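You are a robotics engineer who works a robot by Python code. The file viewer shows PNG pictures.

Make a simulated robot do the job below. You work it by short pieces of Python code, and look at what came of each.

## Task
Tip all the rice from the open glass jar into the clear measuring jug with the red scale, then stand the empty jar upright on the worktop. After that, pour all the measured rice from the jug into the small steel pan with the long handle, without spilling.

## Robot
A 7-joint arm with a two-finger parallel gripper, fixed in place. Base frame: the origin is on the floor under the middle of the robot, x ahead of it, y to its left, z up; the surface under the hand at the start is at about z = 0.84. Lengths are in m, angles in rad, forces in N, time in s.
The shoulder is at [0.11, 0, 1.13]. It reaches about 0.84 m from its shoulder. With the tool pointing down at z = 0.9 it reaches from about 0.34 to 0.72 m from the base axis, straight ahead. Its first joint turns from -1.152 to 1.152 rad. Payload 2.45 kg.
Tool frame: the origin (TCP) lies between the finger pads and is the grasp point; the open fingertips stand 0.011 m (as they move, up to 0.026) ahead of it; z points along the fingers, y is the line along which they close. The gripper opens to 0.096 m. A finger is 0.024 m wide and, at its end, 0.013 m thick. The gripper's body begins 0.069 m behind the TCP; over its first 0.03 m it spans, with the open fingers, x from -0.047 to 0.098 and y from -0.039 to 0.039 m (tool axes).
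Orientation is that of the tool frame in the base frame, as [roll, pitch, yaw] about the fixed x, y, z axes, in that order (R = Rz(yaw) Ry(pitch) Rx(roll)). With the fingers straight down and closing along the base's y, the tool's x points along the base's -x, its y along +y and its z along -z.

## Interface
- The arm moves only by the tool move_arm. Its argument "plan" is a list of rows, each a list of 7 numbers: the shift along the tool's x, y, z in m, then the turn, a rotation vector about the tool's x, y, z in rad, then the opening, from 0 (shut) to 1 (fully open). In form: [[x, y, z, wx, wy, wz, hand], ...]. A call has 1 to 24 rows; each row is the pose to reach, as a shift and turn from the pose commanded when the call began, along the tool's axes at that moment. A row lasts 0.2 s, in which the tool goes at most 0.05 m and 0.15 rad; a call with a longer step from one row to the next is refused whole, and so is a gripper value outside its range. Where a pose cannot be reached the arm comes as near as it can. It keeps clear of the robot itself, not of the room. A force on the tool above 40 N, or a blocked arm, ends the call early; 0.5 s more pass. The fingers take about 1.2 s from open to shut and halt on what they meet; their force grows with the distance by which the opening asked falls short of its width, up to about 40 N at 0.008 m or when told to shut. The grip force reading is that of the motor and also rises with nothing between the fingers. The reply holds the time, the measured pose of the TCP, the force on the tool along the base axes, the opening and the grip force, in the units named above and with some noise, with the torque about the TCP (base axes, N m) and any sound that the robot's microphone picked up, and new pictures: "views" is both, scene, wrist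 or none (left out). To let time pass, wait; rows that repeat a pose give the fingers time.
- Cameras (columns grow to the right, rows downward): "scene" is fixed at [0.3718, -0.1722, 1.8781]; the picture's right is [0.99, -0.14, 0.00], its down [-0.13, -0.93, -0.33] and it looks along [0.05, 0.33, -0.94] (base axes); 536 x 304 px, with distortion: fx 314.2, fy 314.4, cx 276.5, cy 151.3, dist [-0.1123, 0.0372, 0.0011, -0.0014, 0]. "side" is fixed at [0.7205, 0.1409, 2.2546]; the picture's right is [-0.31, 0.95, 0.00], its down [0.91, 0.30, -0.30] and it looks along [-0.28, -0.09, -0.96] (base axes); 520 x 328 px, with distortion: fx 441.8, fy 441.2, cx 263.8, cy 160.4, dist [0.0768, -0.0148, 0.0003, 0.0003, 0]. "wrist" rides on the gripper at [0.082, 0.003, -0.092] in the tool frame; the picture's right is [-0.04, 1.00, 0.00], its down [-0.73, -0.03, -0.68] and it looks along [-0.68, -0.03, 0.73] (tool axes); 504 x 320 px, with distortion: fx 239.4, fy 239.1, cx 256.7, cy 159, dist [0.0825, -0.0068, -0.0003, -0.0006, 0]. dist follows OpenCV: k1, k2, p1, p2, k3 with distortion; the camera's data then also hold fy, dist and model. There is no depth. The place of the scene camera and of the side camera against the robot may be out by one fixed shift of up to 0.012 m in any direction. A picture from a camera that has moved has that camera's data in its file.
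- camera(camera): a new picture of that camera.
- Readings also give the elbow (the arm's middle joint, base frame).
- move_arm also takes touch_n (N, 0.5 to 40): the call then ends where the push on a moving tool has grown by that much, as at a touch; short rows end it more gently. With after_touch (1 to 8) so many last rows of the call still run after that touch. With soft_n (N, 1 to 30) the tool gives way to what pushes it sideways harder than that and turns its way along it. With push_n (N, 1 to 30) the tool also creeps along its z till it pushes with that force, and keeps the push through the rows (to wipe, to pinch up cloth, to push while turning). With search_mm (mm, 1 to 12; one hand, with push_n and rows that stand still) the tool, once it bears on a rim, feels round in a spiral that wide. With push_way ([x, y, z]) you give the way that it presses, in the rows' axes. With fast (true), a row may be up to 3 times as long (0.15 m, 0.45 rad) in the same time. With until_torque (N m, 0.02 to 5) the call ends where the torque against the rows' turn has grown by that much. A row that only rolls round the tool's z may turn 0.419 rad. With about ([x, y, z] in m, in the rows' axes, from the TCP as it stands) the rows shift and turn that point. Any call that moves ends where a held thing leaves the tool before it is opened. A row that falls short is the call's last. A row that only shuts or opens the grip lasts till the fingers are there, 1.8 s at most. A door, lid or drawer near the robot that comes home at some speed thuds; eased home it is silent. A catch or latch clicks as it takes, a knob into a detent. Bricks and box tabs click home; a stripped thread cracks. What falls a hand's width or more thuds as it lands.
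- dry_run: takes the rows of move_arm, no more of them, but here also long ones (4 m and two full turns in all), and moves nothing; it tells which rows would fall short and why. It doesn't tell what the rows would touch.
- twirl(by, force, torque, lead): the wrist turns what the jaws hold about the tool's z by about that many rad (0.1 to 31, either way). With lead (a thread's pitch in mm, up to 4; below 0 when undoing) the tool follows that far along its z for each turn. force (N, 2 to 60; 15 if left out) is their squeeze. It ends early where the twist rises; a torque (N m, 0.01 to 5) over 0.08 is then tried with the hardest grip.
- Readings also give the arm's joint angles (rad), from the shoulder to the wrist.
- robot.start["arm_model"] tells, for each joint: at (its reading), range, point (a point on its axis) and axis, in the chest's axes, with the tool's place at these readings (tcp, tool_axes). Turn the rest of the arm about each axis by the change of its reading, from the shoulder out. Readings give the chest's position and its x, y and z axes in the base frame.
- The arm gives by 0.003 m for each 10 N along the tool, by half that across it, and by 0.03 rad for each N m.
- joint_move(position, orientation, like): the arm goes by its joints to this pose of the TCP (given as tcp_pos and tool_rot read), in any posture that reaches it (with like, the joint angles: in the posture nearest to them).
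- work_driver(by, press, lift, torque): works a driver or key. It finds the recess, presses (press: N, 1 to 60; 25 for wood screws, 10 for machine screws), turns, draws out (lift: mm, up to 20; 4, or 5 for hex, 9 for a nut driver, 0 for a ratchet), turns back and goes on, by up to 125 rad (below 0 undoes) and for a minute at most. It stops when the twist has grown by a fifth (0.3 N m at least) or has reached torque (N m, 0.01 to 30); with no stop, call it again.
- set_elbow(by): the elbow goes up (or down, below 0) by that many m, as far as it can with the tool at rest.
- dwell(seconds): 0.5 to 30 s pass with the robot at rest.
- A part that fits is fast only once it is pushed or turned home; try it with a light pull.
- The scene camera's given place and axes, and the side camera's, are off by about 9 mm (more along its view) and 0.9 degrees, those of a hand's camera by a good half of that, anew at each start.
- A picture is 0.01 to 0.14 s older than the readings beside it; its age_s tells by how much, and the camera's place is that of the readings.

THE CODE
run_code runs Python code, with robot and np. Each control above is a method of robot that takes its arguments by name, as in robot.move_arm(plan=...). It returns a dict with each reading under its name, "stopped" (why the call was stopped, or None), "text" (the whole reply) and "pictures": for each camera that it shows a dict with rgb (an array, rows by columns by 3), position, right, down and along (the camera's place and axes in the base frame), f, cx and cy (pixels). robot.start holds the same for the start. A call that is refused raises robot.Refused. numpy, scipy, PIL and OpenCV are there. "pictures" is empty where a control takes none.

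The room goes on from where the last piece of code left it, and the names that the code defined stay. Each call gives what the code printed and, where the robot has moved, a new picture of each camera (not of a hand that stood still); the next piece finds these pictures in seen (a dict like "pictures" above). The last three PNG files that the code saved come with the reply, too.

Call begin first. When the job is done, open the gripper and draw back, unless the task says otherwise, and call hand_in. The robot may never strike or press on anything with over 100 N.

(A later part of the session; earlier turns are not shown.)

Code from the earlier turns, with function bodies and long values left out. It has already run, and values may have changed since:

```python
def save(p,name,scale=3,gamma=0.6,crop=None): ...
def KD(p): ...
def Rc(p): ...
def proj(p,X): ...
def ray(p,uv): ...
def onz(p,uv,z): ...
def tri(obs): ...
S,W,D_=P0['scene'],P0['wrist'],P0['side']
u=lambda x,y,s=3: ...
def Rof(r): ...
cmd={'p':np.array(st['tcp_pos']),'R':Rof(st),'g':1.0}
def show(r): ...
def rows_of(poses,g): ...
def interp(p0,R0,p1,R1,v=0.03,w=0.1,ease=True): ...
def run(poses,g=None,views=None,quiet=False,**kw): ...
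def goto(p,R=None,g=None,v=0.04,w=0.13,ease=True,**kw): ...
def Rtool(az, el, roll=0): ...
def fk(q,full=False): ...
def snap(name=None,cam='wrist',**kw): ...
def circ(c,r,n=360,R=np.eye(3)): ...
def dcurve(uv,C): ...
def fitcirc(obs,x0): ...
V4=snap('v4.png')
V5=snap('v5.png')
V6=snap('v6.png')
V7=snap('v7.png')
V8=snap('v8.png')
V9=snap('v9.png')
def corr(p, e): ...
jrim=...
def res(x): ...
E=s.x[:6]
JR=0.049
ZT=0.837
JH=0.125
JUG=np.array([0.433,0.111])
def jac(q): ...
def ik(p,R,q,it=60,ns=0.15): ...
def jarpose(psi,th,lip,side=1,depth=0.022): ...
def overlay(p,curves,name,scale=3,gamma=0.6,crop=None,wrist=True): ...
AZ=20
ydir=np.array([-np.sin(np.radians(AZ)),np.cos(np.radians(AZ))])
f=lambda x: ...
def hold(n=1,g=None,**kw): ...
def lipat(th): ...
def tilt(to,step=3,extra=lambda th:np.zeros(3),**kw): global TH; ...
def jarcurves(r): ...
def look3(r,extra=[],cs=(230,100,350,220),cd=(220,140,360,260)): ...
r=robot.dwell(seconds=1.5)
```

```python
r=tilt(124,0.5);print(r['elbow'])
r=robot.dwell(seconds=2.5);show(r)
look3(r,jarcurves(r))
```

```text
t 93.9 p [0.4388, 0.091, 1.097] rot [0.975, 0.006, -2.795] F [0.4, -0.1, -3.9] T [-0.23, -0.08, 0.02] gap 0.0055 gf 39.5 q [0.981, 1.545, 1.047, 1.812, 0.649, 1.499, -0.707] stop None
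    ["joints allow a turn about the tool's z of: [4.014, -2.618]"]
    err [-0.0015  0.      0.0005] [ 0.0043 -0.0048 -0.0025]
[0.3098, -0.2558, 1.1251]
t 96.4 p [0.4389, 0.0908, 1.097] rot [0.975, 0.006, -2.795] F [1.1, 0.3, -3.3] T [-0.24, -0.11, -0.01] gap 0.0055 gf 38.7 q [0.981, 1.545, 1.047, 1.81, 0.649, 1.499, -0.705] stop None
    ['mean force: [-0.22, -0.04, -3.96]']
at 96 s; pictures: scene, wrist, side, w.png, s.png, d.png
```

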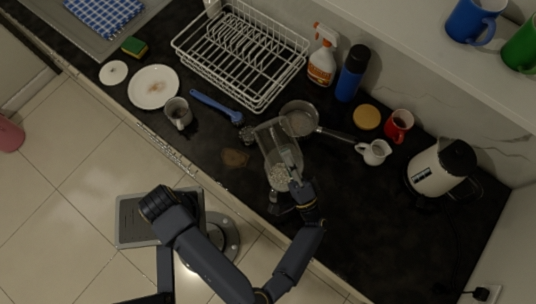

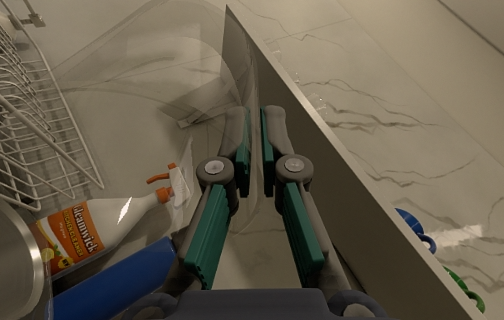

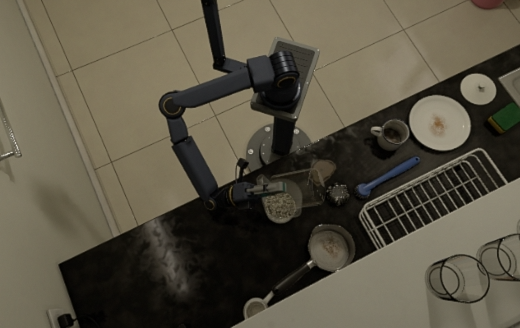

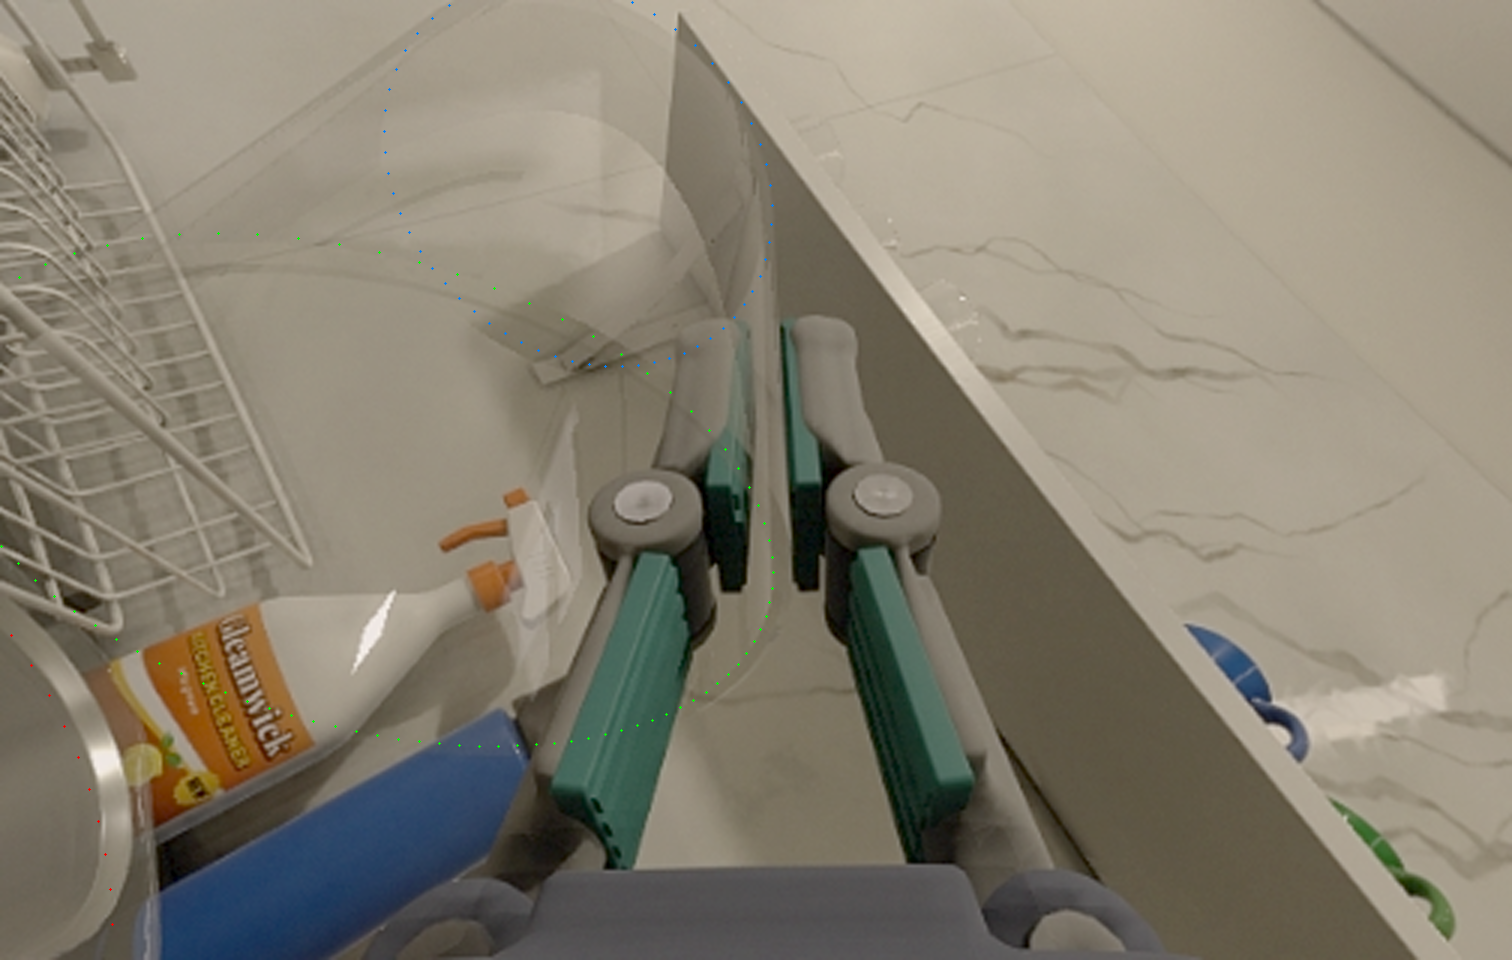

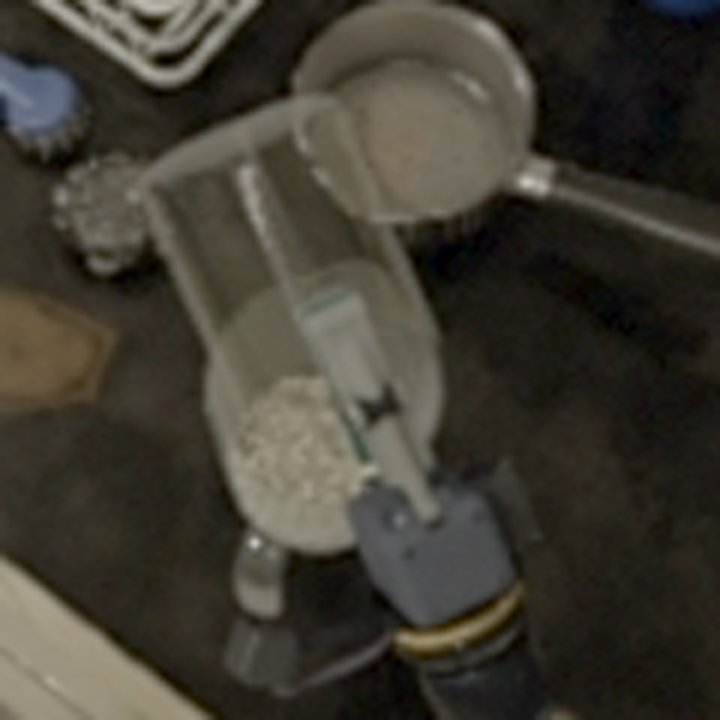

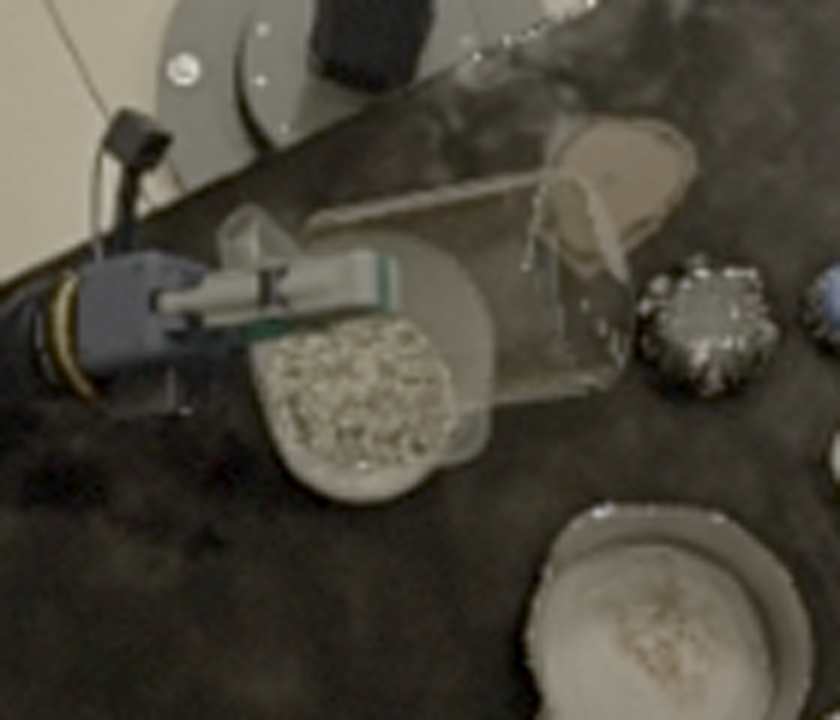

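```python
r=tilt(72,2.5,extra=lambda th:np.array([0,0,0.02*min(1,(124-th)/20)]));print(r['elbow'])
r=robot.set_elbow(by=0.12);show(r);print(r['elbow'])
r=tilt(0,3.5,extra=lambda th:np.array([0,0,0.02]));print(r['elbow'])
r=goto([0.55,0.0,1.14],v=0.03)
look3(r,jarcurves(r),cs=(230,100,400,260),cd=(160,140,360,280))
```

```text
t 101.1 p [0.4053, 0.1842, 1.1169] rot [1.886, 0.005, -2.796] F [0.8, 0.5, -3.5] T [-0.14, -0.05, 0.02] gap 0.0055 gf 39.4 q [0.906, 0.831, 1.176, 2.054, 0.579, 1.021, -0.525] stop None
    ["joints allow a turn about the tool's z of: [3.84, -3.84]"]
    err [-0.0009 -0.0005  0.0007] [ 0.0007 -0.0051 -0.0035]
[0.2818, -0.1771, 1.3408]
t 102.6 p [0.404, 0.1843, 1.1174] rot [1.884, 0.005, -2.794] F [0.4, 0.2, -4.0] T [-0.11, -0.04, 0.03] gap 0.0055 gf 39.5 q [0.236, 0.466, 0.251, 2.058, 1.035, 1.438, -0.944] stop None
    ['out of reach, approached as far as the arm can: row 1']
[0.2764, -0.0328, 1.4067]
t 107.2 p [0.3886, 0.2301, 1.1401] rot [3.138, -0.002, -2.796] F [0.6, -0.1, -3.9] T [0.16, 0.04, -0.01] gap 0.0055 gf 39.7 q [-0.358, 0.157, 0.365, 1.813, -0.058, 1.182, 0.396] stop None
    ["joints allow a turn about the tool's z of: [2.618, -3.491]"]
    err [-0.0011  0.0002  0.0001] [ 0.0027  0.0031 -0.0035]
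[0.1774, 0.0348, 1.4436]
t 110.4 p [0.5482, -0.0011, 1.1414] rot [-3.141, 0.0, -2.799] F [-0.2, -0.5, -4.0] T [0.17, 0.03, 0.01] gap 0.0055 gf 38.8 q [0.089, 0.384, 0.119, 1.489, -0.045, 1.271, -0.311] stop None
    ["joints allow a turn about the tool's z of: [4.189, -3.491]"]
    err [-0.0018 -0.0011  0.0014] [-0.0006 -0.0002 -0.0065]
at 110 s; pictures: scene, wrist, side, w.png, s.png, d.png
```

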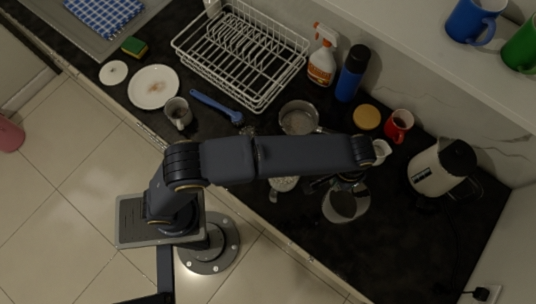

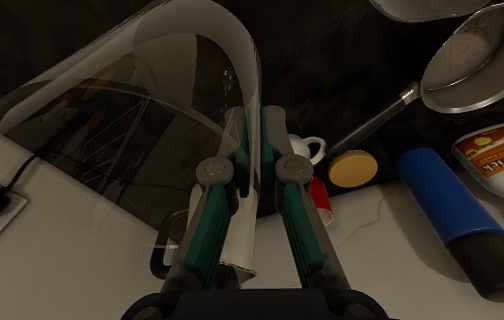

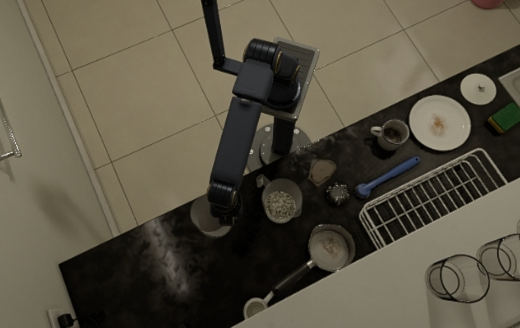

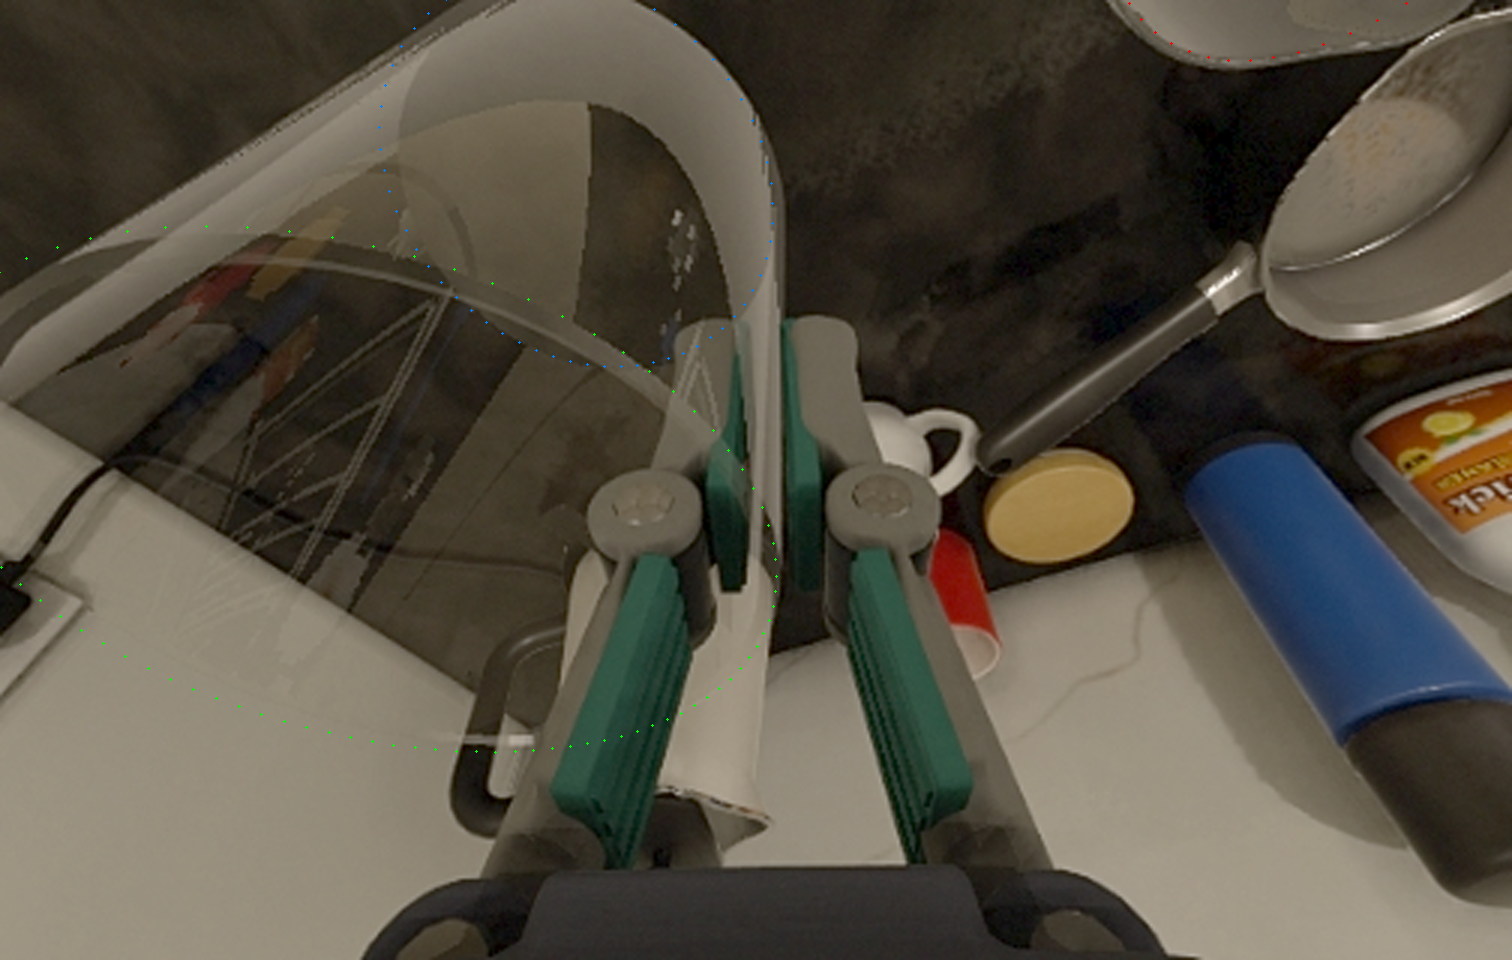

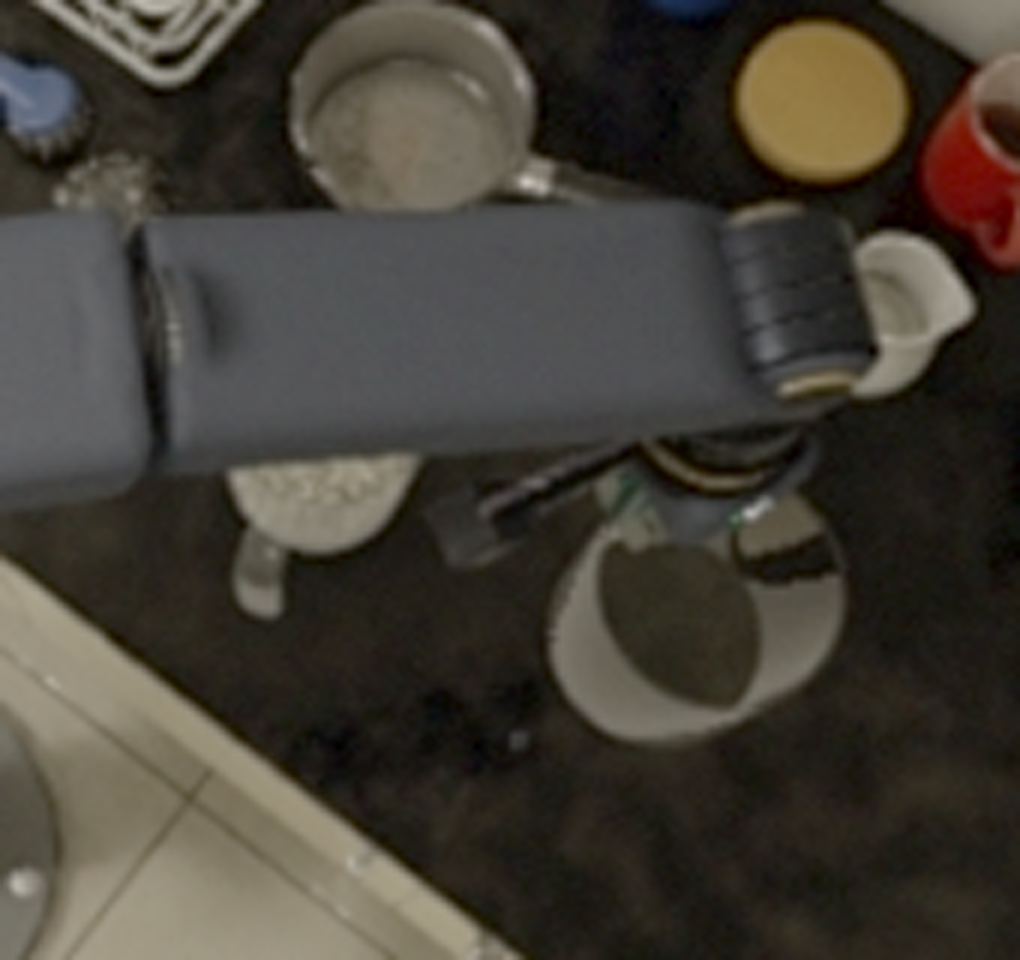

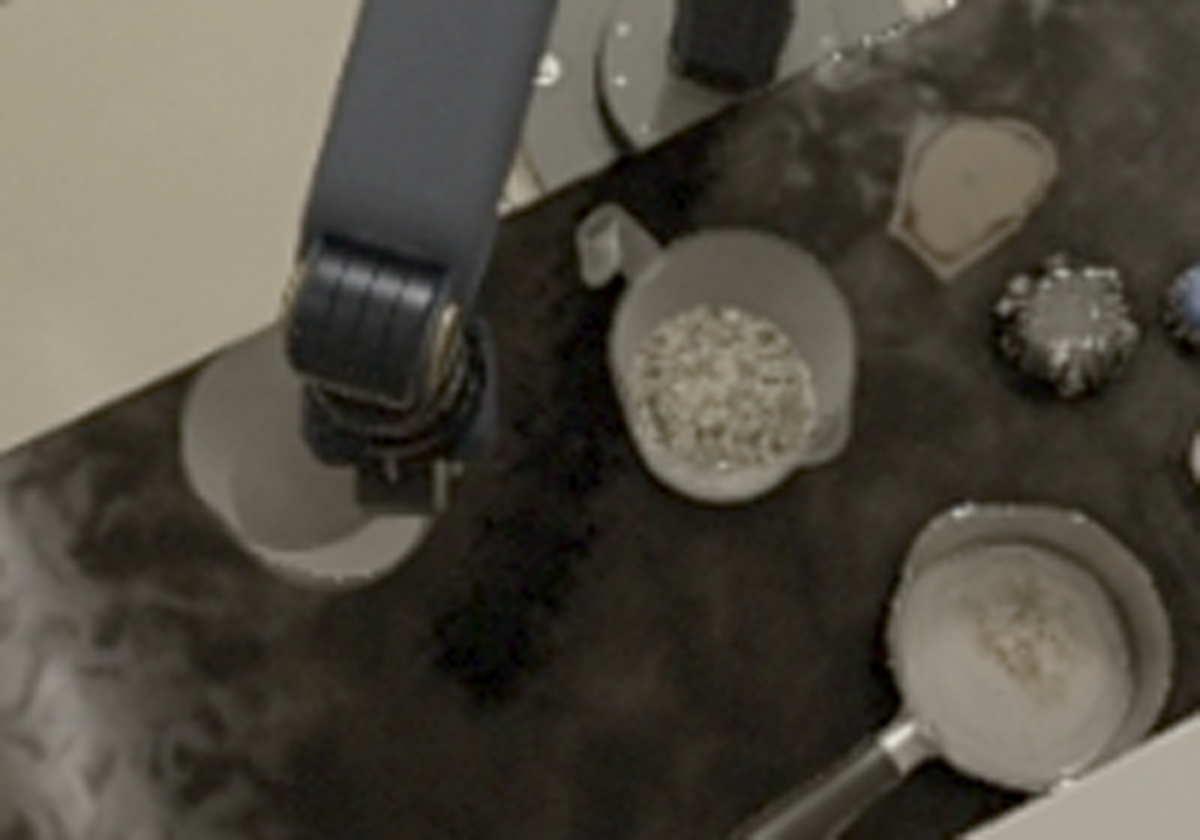

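```python
JARP=np.array([0.656,-0.145]);GP=JARP+ydir*(JR-0.0018)
r=goto([GP[0]-0.01,GP[1]+0.01,1.03],Rtool(AZ,90),v=0.03)
r=goto([*GP,0.952],v=0.02)
r=goto([*GP,0.937],v=0.0015,ease=False,touch_n=3.0)
r=robot.dwell(seconds=1);show(r)
```

```text
t 112.6 p [0.6284, -0.092, 1.0292] rot [3.141, 0.002, -2.796] F [-0.3, 0.7, -3.5] T [0.18, 0.08, 0.01] gap 0.0055 gf 39.8 q [0.222, 0.768, 0.08, 1.227, -0.059, 1.148, -0.483] stop None
    ["joints allow a turn about the tool's z of: [4.014, -2.967]"]
    err [-0.0015 -0.0014 -0.0008] [ 0.0012 -0.0017 -0.0035]
t 114.3 p [0.639, -0.1029, 0.9517] rot [3.141, 0.002, -2.796] F [-0.7, -1.0, -2.8] T [0.16, 0.09, -0.01] gap 0.0055 gf 39.0 q [0.232, 0.915, 0.073, 1.225, -0.068, 1.002, -0.496] stop None
    ["joints allow a turn about the tool's z of: [4.014, -2.967]"]
    err [-0.0009 -0.0023 -0.0003] [ 0.0012 -0.0017 -0.0035]
t 116.5 p [0.6392, -0.1028, 0.9426] rot [-3.14, 0.002, -2.797] F [-0.4, -1.0, -3.2] T [0.1, 0.04, 0.02] gap 0.0055 gf 39.2 q [0.23, 0.929, 0.072, 1.23, -0.07, 0.981, -0.494] stop stopped in row 8: the force on the tool changed by as much as was asked; the commanded pose now lies on the row's line, as far along as the tool got
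    ["joints allow a turn about the tool's z of: [4.014, -2.967]", "stopped in row 8: the force on the tool changed by as much as was asked; the commanded pose now lies on the row's line, as far along as the tool got"]
t 117.5 p [0.6392, -0.1028, 0.9426] rot [-3.14, 0.002, -2.797] F [-0.3, 0.6, -2.7] T [0.12, 0.09, -0.04] gap 0.0055 gf 39.6 q [0.23, 0.93, 0.072, 1.23, -0.07, 0.981, -0.494] stop None
    ['mean force: [-0.25, 0.16, -2.94]']
at 117 s; pictures: scene, wrist, side
```

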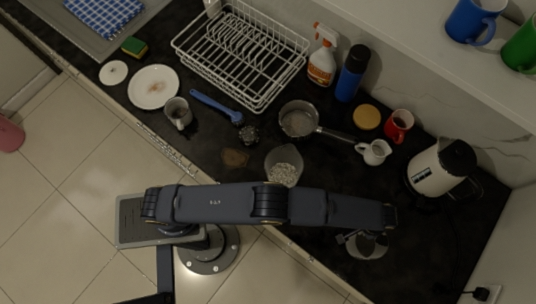

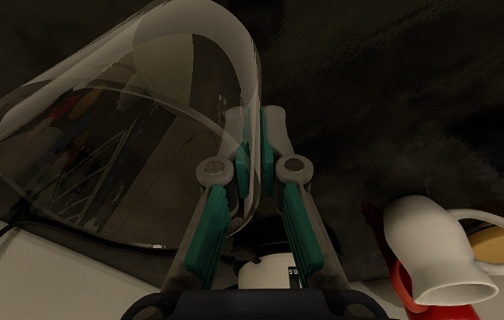

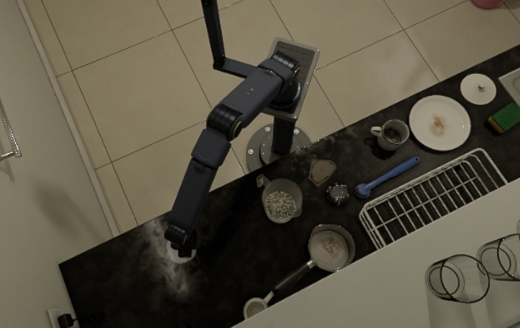

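```python
r=goto(cmd['p']+[0,0,-0.0015],v=0.0007,ease=False)
r=robot.dwell(seconds=0.8);show(r)
r=hold(2,0.12);r=hold(3,0.35)
r=goto(cmd['p']+[0,0,0.085],v=0.015)
V=snap();overlay(V,[circ([*JARP,ZT+JH],JR,60),circ([*JARP,ZT],JR,60)],'o.png')
```

```text
t 118.2 p [0.6384, -0.1013, 0.9411] rot [-3.134, 0.0, -2.799] F [0.0, -0.9, -2.0] T [0.02, 0.05, -0.05] gap 0.0055 gf 39.0 q [0.225, 0.929, 0.068, 1.234, -0.073, 0.976, -0.487] stop None
    ["joints allow a turn about the tool's z of: [4.014, -2.967]"]
    err [-0.0008  0.0015  0.    ] [-0.0063 -0.0001 -0.002 ]
t 119.0 p [0.6383, -0.1013, 0.9411] rot [-3.134, 0.002, -2.797] F [-0.2, -0.3, -2.2] T [-0.08, 0.02, -0.05] gap 0.0055 gf 39.5 q [0.225, 0.929, 0.068, 1.234, -0.073, 0.976, -0.487] stop None
    ['mean force: [-0.45, -0.58, -2.07]']
t 120.0 p [0.6384, -0.1013, 0.9412] rot [3.14, 0.005, -2.799] F [0.7, -0.3, 0.5] T [-0.02, 0.02, -0.01] gap 0.0119 gf 0.1 q [0.232, 0.929, 0.073, 1.234, -0.068, 0.977, -0.494] stop None
    ['mean force: [-0.56, -0.29, -0.47]', "joints allow a turn about the tool's z of: [4.014, -2.967]"]
    err [-0.0008  0.0015  0.0001] [ 0.004  -0.0018 -0.002 ]
t 121.4 p [0.6384, -0.1013, 0.9412] rot [3.141, 0.006, -2.79] F [0.0, 0.4, 0.6] T [-0.04, 0.03, -0.01] gap 0.0338 gf 0.0 q [0.234, 0.929, 0.075, 1.234, -0.07, 0.977, -0.501] stop None
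    ['mean force: [-0.12, 0.0, 0.05]', "joints allow a turn about the tool's z of: [4.014, -2.967]"]
    err [-0.0008  0.0015  0.0001] [ 0.0034 -0.003   0.007 ]
t 123.5 p [0.6398, -0.1021, 1.0269] rot [3.141, 0.006, -2.79] F [-0.8, -0.4, -0.3] T [-0.03, 0.04, -0.02] gap 0.0338 gf 0.1 q [0.236, 0.81, 0.082, 1.159, -0.061, 1.171, -0.506] stop None
    ["joints allow a turn about the tool's z of: [4.014, -2.793]"]
    err [0.0006 0.0007 0.0008] [ 0.0034 -0.003   0.007 ]
at 124 s; pictures: scene, wrist, side, o.png
```

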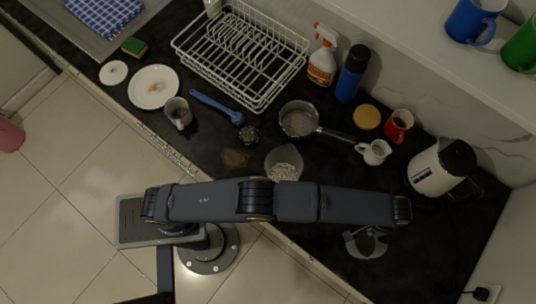

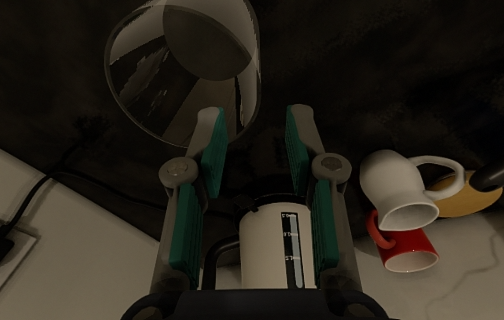

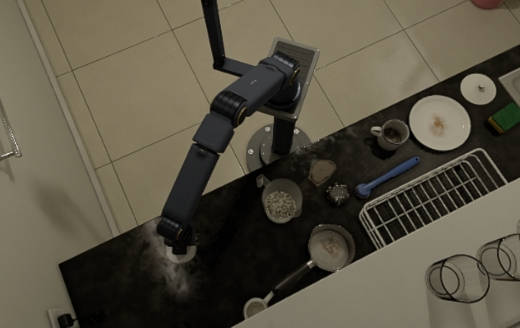

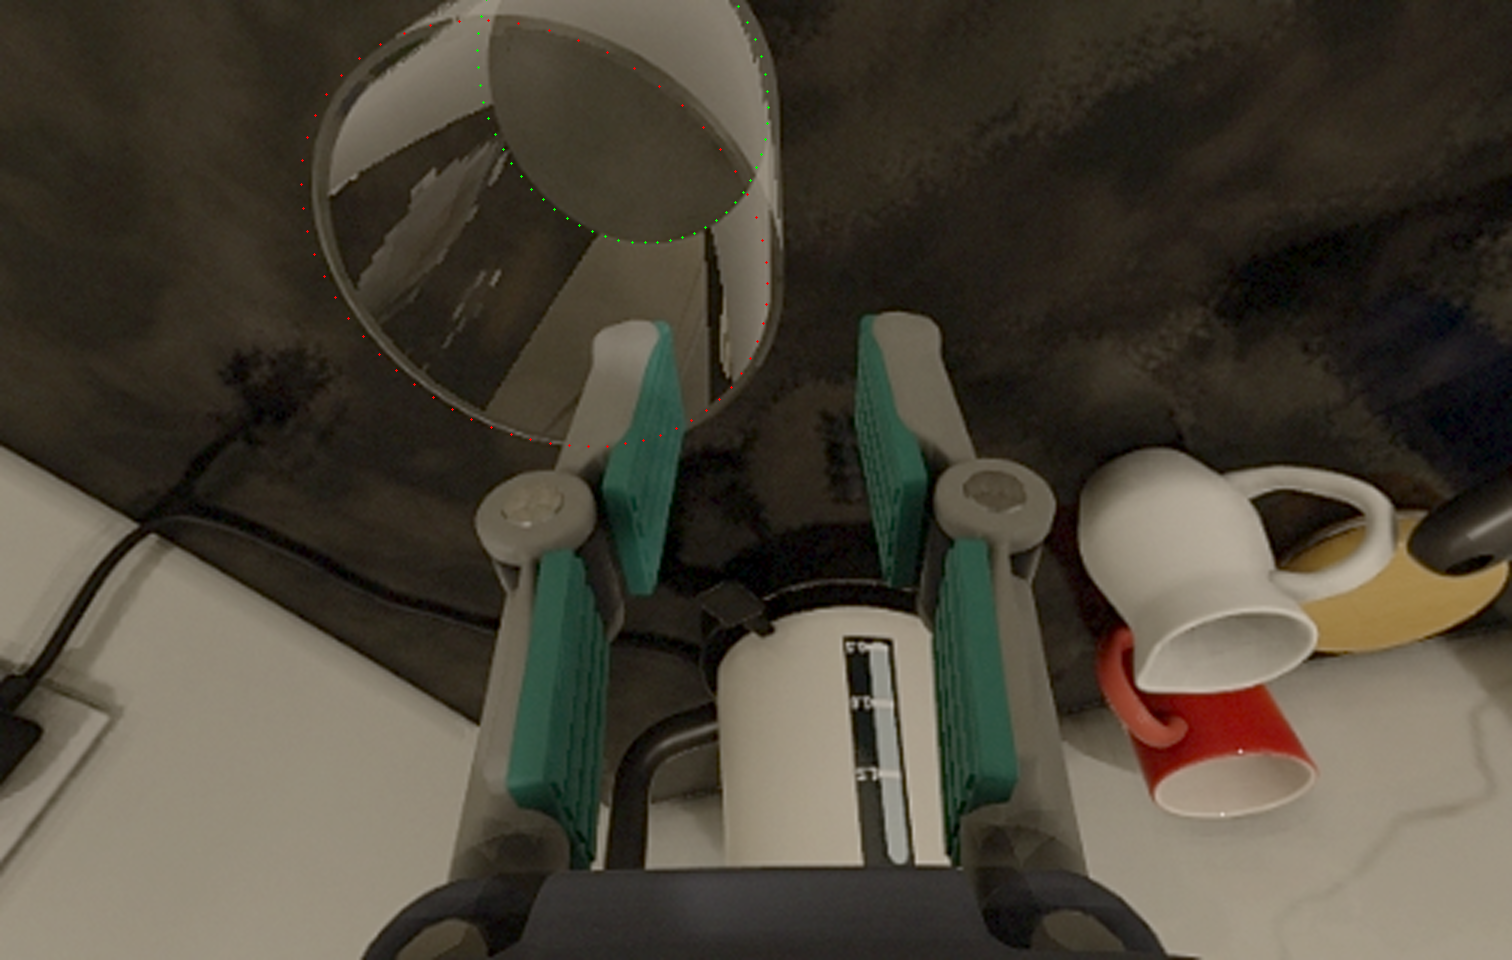

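```python
r=goto([0.52,-0.06,1.07],Rtool(60,90),g=1.0)
r=goto([0.47,-0.02,1.04],Rtool(130,90))
r=goto([0.44,0.0,1.0+0.03],Rtool(151,90))
H1=snap('h1.png')
r=goto([0.47,-0.04,1.05],Rtool(110,90))
r=goto([0.37,-0.005,1.03],Rtool(61,90))
H2=snap('h2.png')
```

```text
t 125.6 p [0.5214, -0.0589, 1.0719] rot [3.14, 0.001, -2.09] F [-0.3, 0.1, -0.3] T [-0.01, -0.02, -0.02] gap 0.0958 gf 0.1 q [0.349, 0.391, 0.26, 1.737, -0.113, 1.028, -1.101] stop None
    ["joints allow a turn about the tool's z of: [5.061, -2.618]"]
    err [0.0014 0.0011 0.0019] [0.0017 0.0009 0.0044]
t 128.9 p [0.4689, -0.0185, 1.0399] rot [-3.14, 0.004, -0.867] F [-0.1, -0.5, 0.3] T [-0.03, 0.02, -0.03] gap 0.0958 gf 0.0 q [0.497, 0.319, 0.52, 2.004, -0.201, 0.869, -2.145] stop None
    ["joints allow a turn about the tool's z of: [6.283, -1.745]"]
    err [-0.0011  0.0015 -0.0001] [0.0041 0.0014 0.0057]
t 130.2 p [0.4397, -0.0002, 1.0309] rot [-3.14, -0.001, -0.499] F [0.8, 0.0, 0.7] T [-0.01, -0.02, 0.02] gap 0.0958 gf 0.0 q [0.541, 0.265, 0.609, 2.133, -0.211, 0.799, -2.44] stop None
    ["joints allow a turn about the tool's z of: [5.76, -1.396]"]
    err [-0.0003 -0.0002  0.0009] [ 0.0009 -0.0016  0.0071]
t 132.5 p [0.468, -0.0406, 1.0511] rot [3.14, 0.002, -1.223] F [-0.4, 0.7, -0.2] T [-0.07, 0.0, -0.02] gap 0.0958 gf 0.1 q [0.49, 0.295, 0.445, 1.981, -0.159, 0.901, -1.881] stop None
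    ["joints allow a turn about the tool's z of: [5.236, -1.571]"]
    err [-0.002  -0.0006  0.0011] [ 0.0013  0.0022 -0.0013]
t 135.0 p [0.3694, -0.0054, 1.0306] rot [-3.14, -0.002, -2.075] F [-1.3, 0.5, -0.1] T [-0.02, 0.0, -0.02] gap 0.0958 gf 0.1 q [0.389, 0.042, 0.379, 2.377, -0.026, 0.726, -1.058] stop None
    ["joints allow a turn about the tool's z of: [4.014, -1.92]"]
    err [-0.0006 -0.0004  0.0006] [-0.0025 -0.0004  0.0019]
at 135 s; pictures: scene, wrist, side, h1.png, h2.png
```

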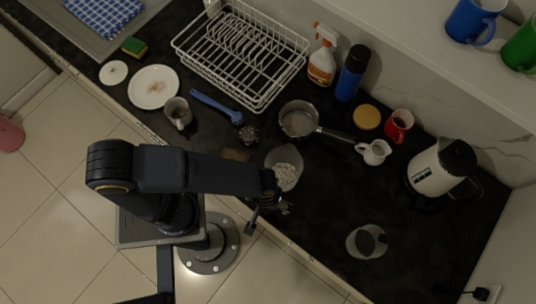

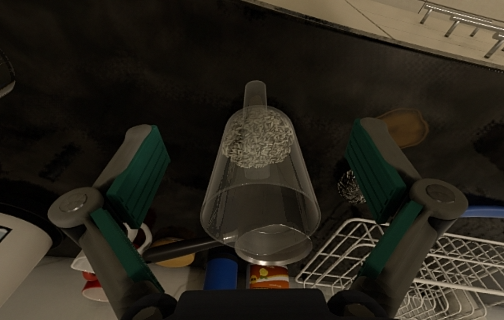

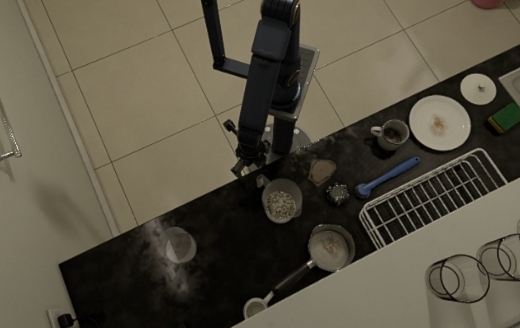

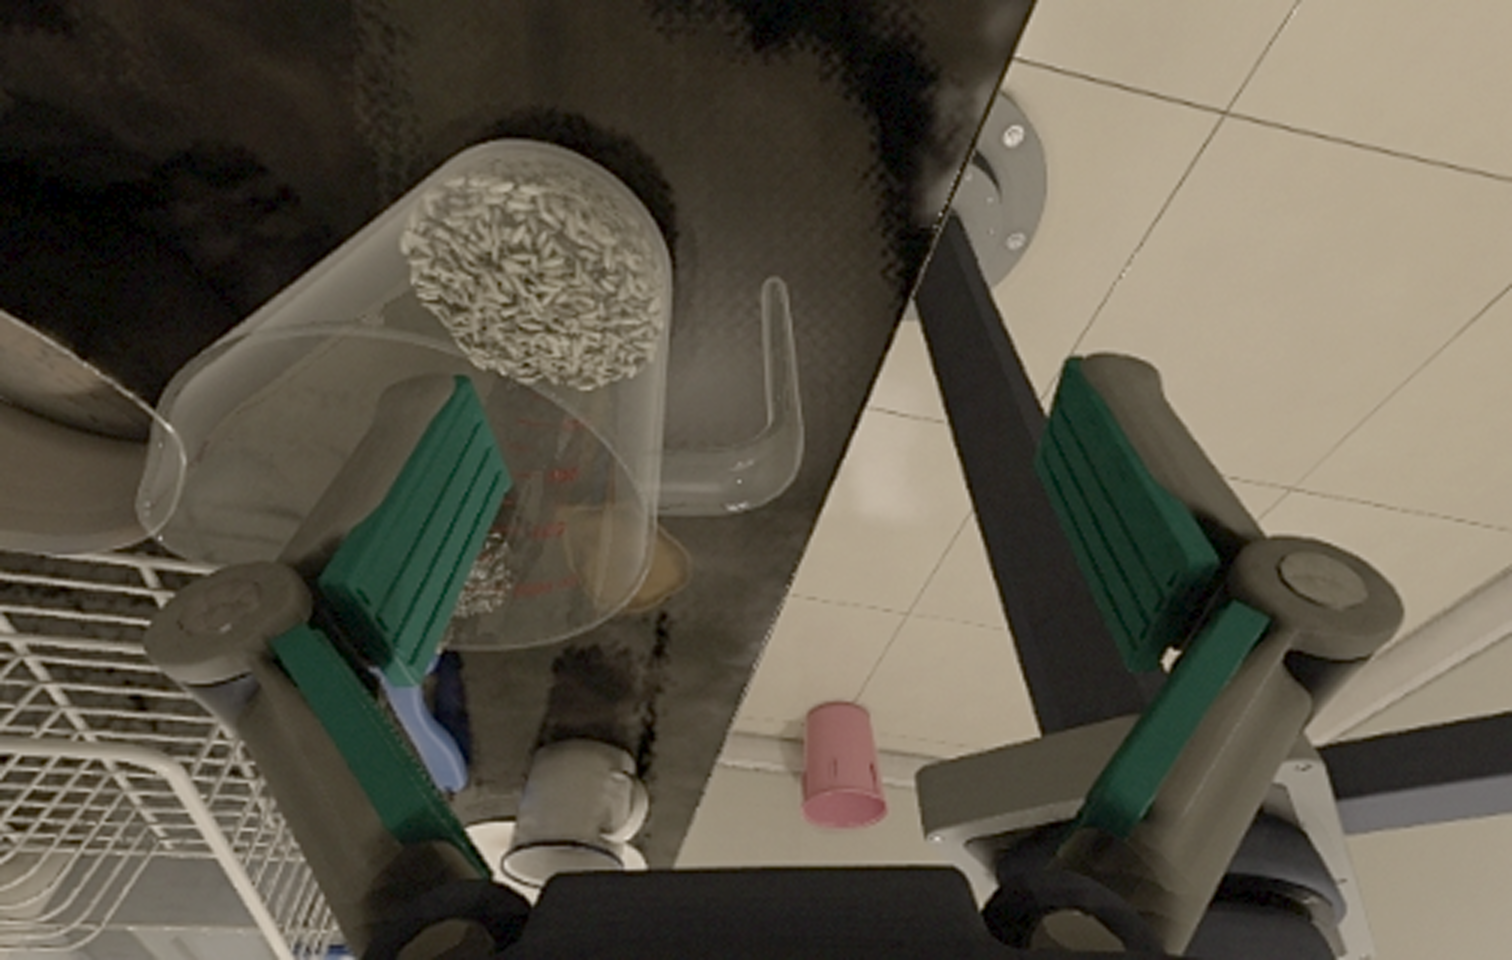

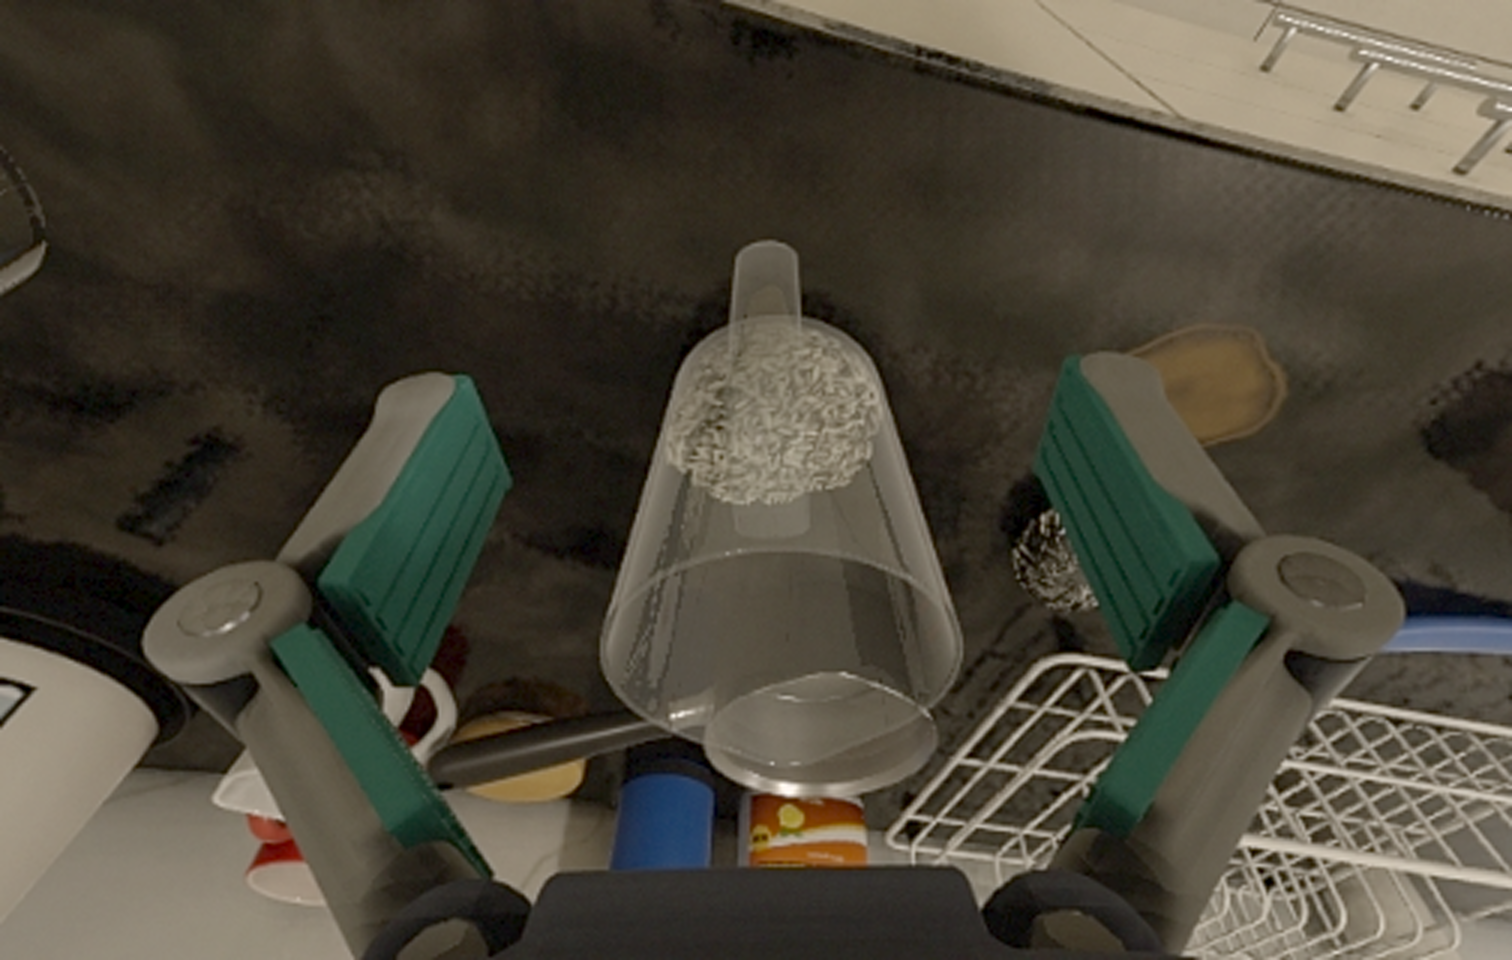

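```python
c=lambda p:corr(p,E)
jr2=[(c(H1),[(655,530),(620,607),(500,650),(560,410),(350,328),(220,345)]),(c(H2),[(600,655),(963,650),(780,549),(660,580),(900,572),(640,718),(930,712)])]
print(fitcirc(jr2,[.43,.11,.98,.06]))
print(fitcirc([(c(p),a) for p,a in jrim]+jr2,[.43,.11,.98,.06])[0])
he=tri([(c(H1),u(774,279)),(c(H2),u(768,241)),(c(V9),u(745,100)),(c(V5),u(680,115))]);print('hend',he)
sp=tri([(c(H1),u(136,505)),(c(H2),u(790,783)),(c(V6),u(835,537)),(c(V4),u(922,647))]);print('spout',sp)
print(np.degrees(np.arctan2(*(he[0][:2]-JUG)[::-1])),np.degrees(np.arctan2(*(sp[0][:2]-JUG)[::-1])))
SA=61.0;sd=np.array([np.cos(np.radians(SA)),np.sin(np.radians(SA)),0]);td=np.array([-sd[1],sd[0],0]);J0=np.r_[JUG,0]
def onplane(p,pts,off=0):
    p=c(p);d=ray(p,[u(*a) for a in pts]);t=((J0+td*off-p['position'])@td)/(d@td);X=p['position']+d*t[:,None]
    return np.c_[(X-J0)@sd,X[:,2]]
print('H1',onplane(H1,[(774,279),(762,295),(787,295),(765,360),(794,360),(768,425),(803,430),(745,447),(680,450),(680,512),(750,510),(790,485)]))
print('V9',onplane(V9,[(745,100),(732,120),(760,120),(724,190),(758,190),(717,255),(757,250),(790,270),(850,267),(800,342),(740,320)]))
d=ray(c(H2),[u(735,270),u(798,270),u(730,330),u(802,330)]);p=c(H2)['position'];t=((J0-sd*0.093-p)@sd)/(d@sd);X=p+d*t[:,None];print('width',np.c_[(X-J0)@td,X[:,2]])
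print('rack corner',tri([(c(H2),u(1045,660)),(c(V4),u(1075,612)),(c(V5),u(1338,325)),(c(V8),u(1150,95)),(c(V7),u(1240,452))]))
print('rack2',tri([(c(H2),u(1045,660)),(c(V4),u(1075,612)),(c(V5),u(1338,325))]),tri([(c(V8),u(1150,95)),(c(V7),u(1240,452))]))
print('bottle top',tri([(S,u(1080,155)),(c(W),u(1065,625))]),'spray',tri([(S,u(948,73)),(c(W),u(1385,497))]))
```

```text
(array([0.432 , 0.1102, 0.9841, 0.0588]), array([ 1.4, -0.6, -0.7, -2. ,  0.1,  0.2,  0.6, -0.2,  0.4, -0.4,  0.7,  0.2, -0. ]))
[0.4322 0.1109 0.9833 0.0591]
hend (array([0.3884, 0.0294, 0.8554]), [[-0.4, 1.0], [0.6, -2.0], [1.3, -0.5], [-1.2, 1.3]])
spout (array([0.4665, 0.176 , 0.9816]), [[-0.6, 8.0], [0.3, -5.0], [-0.4, 0.3], [-3.4, 0.6]])
-118.67799535785811 62.699585096910155
H1 [[-0.0934  0.8519]
 [-0.0888  0.8646]
 [-0.0984  0.8651]
 [-0.0903  0.9096]
 [-0.1001  0.9101]
 [-0.0915  0.9453]
 [-0.102   0.9481]
 [-0.0847  0.9555]
 [-0.0656  0.9563]
 [-0.0681  0.982 ]
 [-0.0868  0.9818]
 [-0.0977  0.9723]]
V9 [[-0.0944  0.8574]
 [-0.0988  0.8711]
 [-0.0888  0.8723]
 [-0.1004  0.9149]
 [-0.0894  0.9159]
 [-0.1014  0.9487]
 [-0.0896  0.9473]
 [-0.08    0.9575]
 [-0.0629  0.9576]
 [-0.078   0.9879]
 [-0.094   0.978 ]]
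width [[-0.0126  0.8824]
 [ 0.0093  0.8839]
 [-0.0128  0.922 ]
 [ 0.0095  0.9232]]
rack corner (array([0.3816, 0.3898, 0.854 ]), [[5.7, 6.8], [-1.3, 6.7], [18.8, 2.1], [0.1, -27.7], [-41.0, -11.9]])
rack2 (array([0.3803, 0.3456, 0.8668]), [[1.4, 1.2], [-1.3, 0.2], [-1.0, -1.8]]) (array([0.3818, 0.3461, 0.9671]), [[0.0, 0.0], [-0.0, -0.1]])
bottle top (array([0.7119, 0.3926, 1.0893]), [[0.0, -1.3], [-2.0, -1.1]]) spray (array([0.5949, 0.5201, 1.0917]), [[-1.0, -3.0], [-8.5, -1.4]])
at 135 s; pictures: none, as the robot has not moved
```

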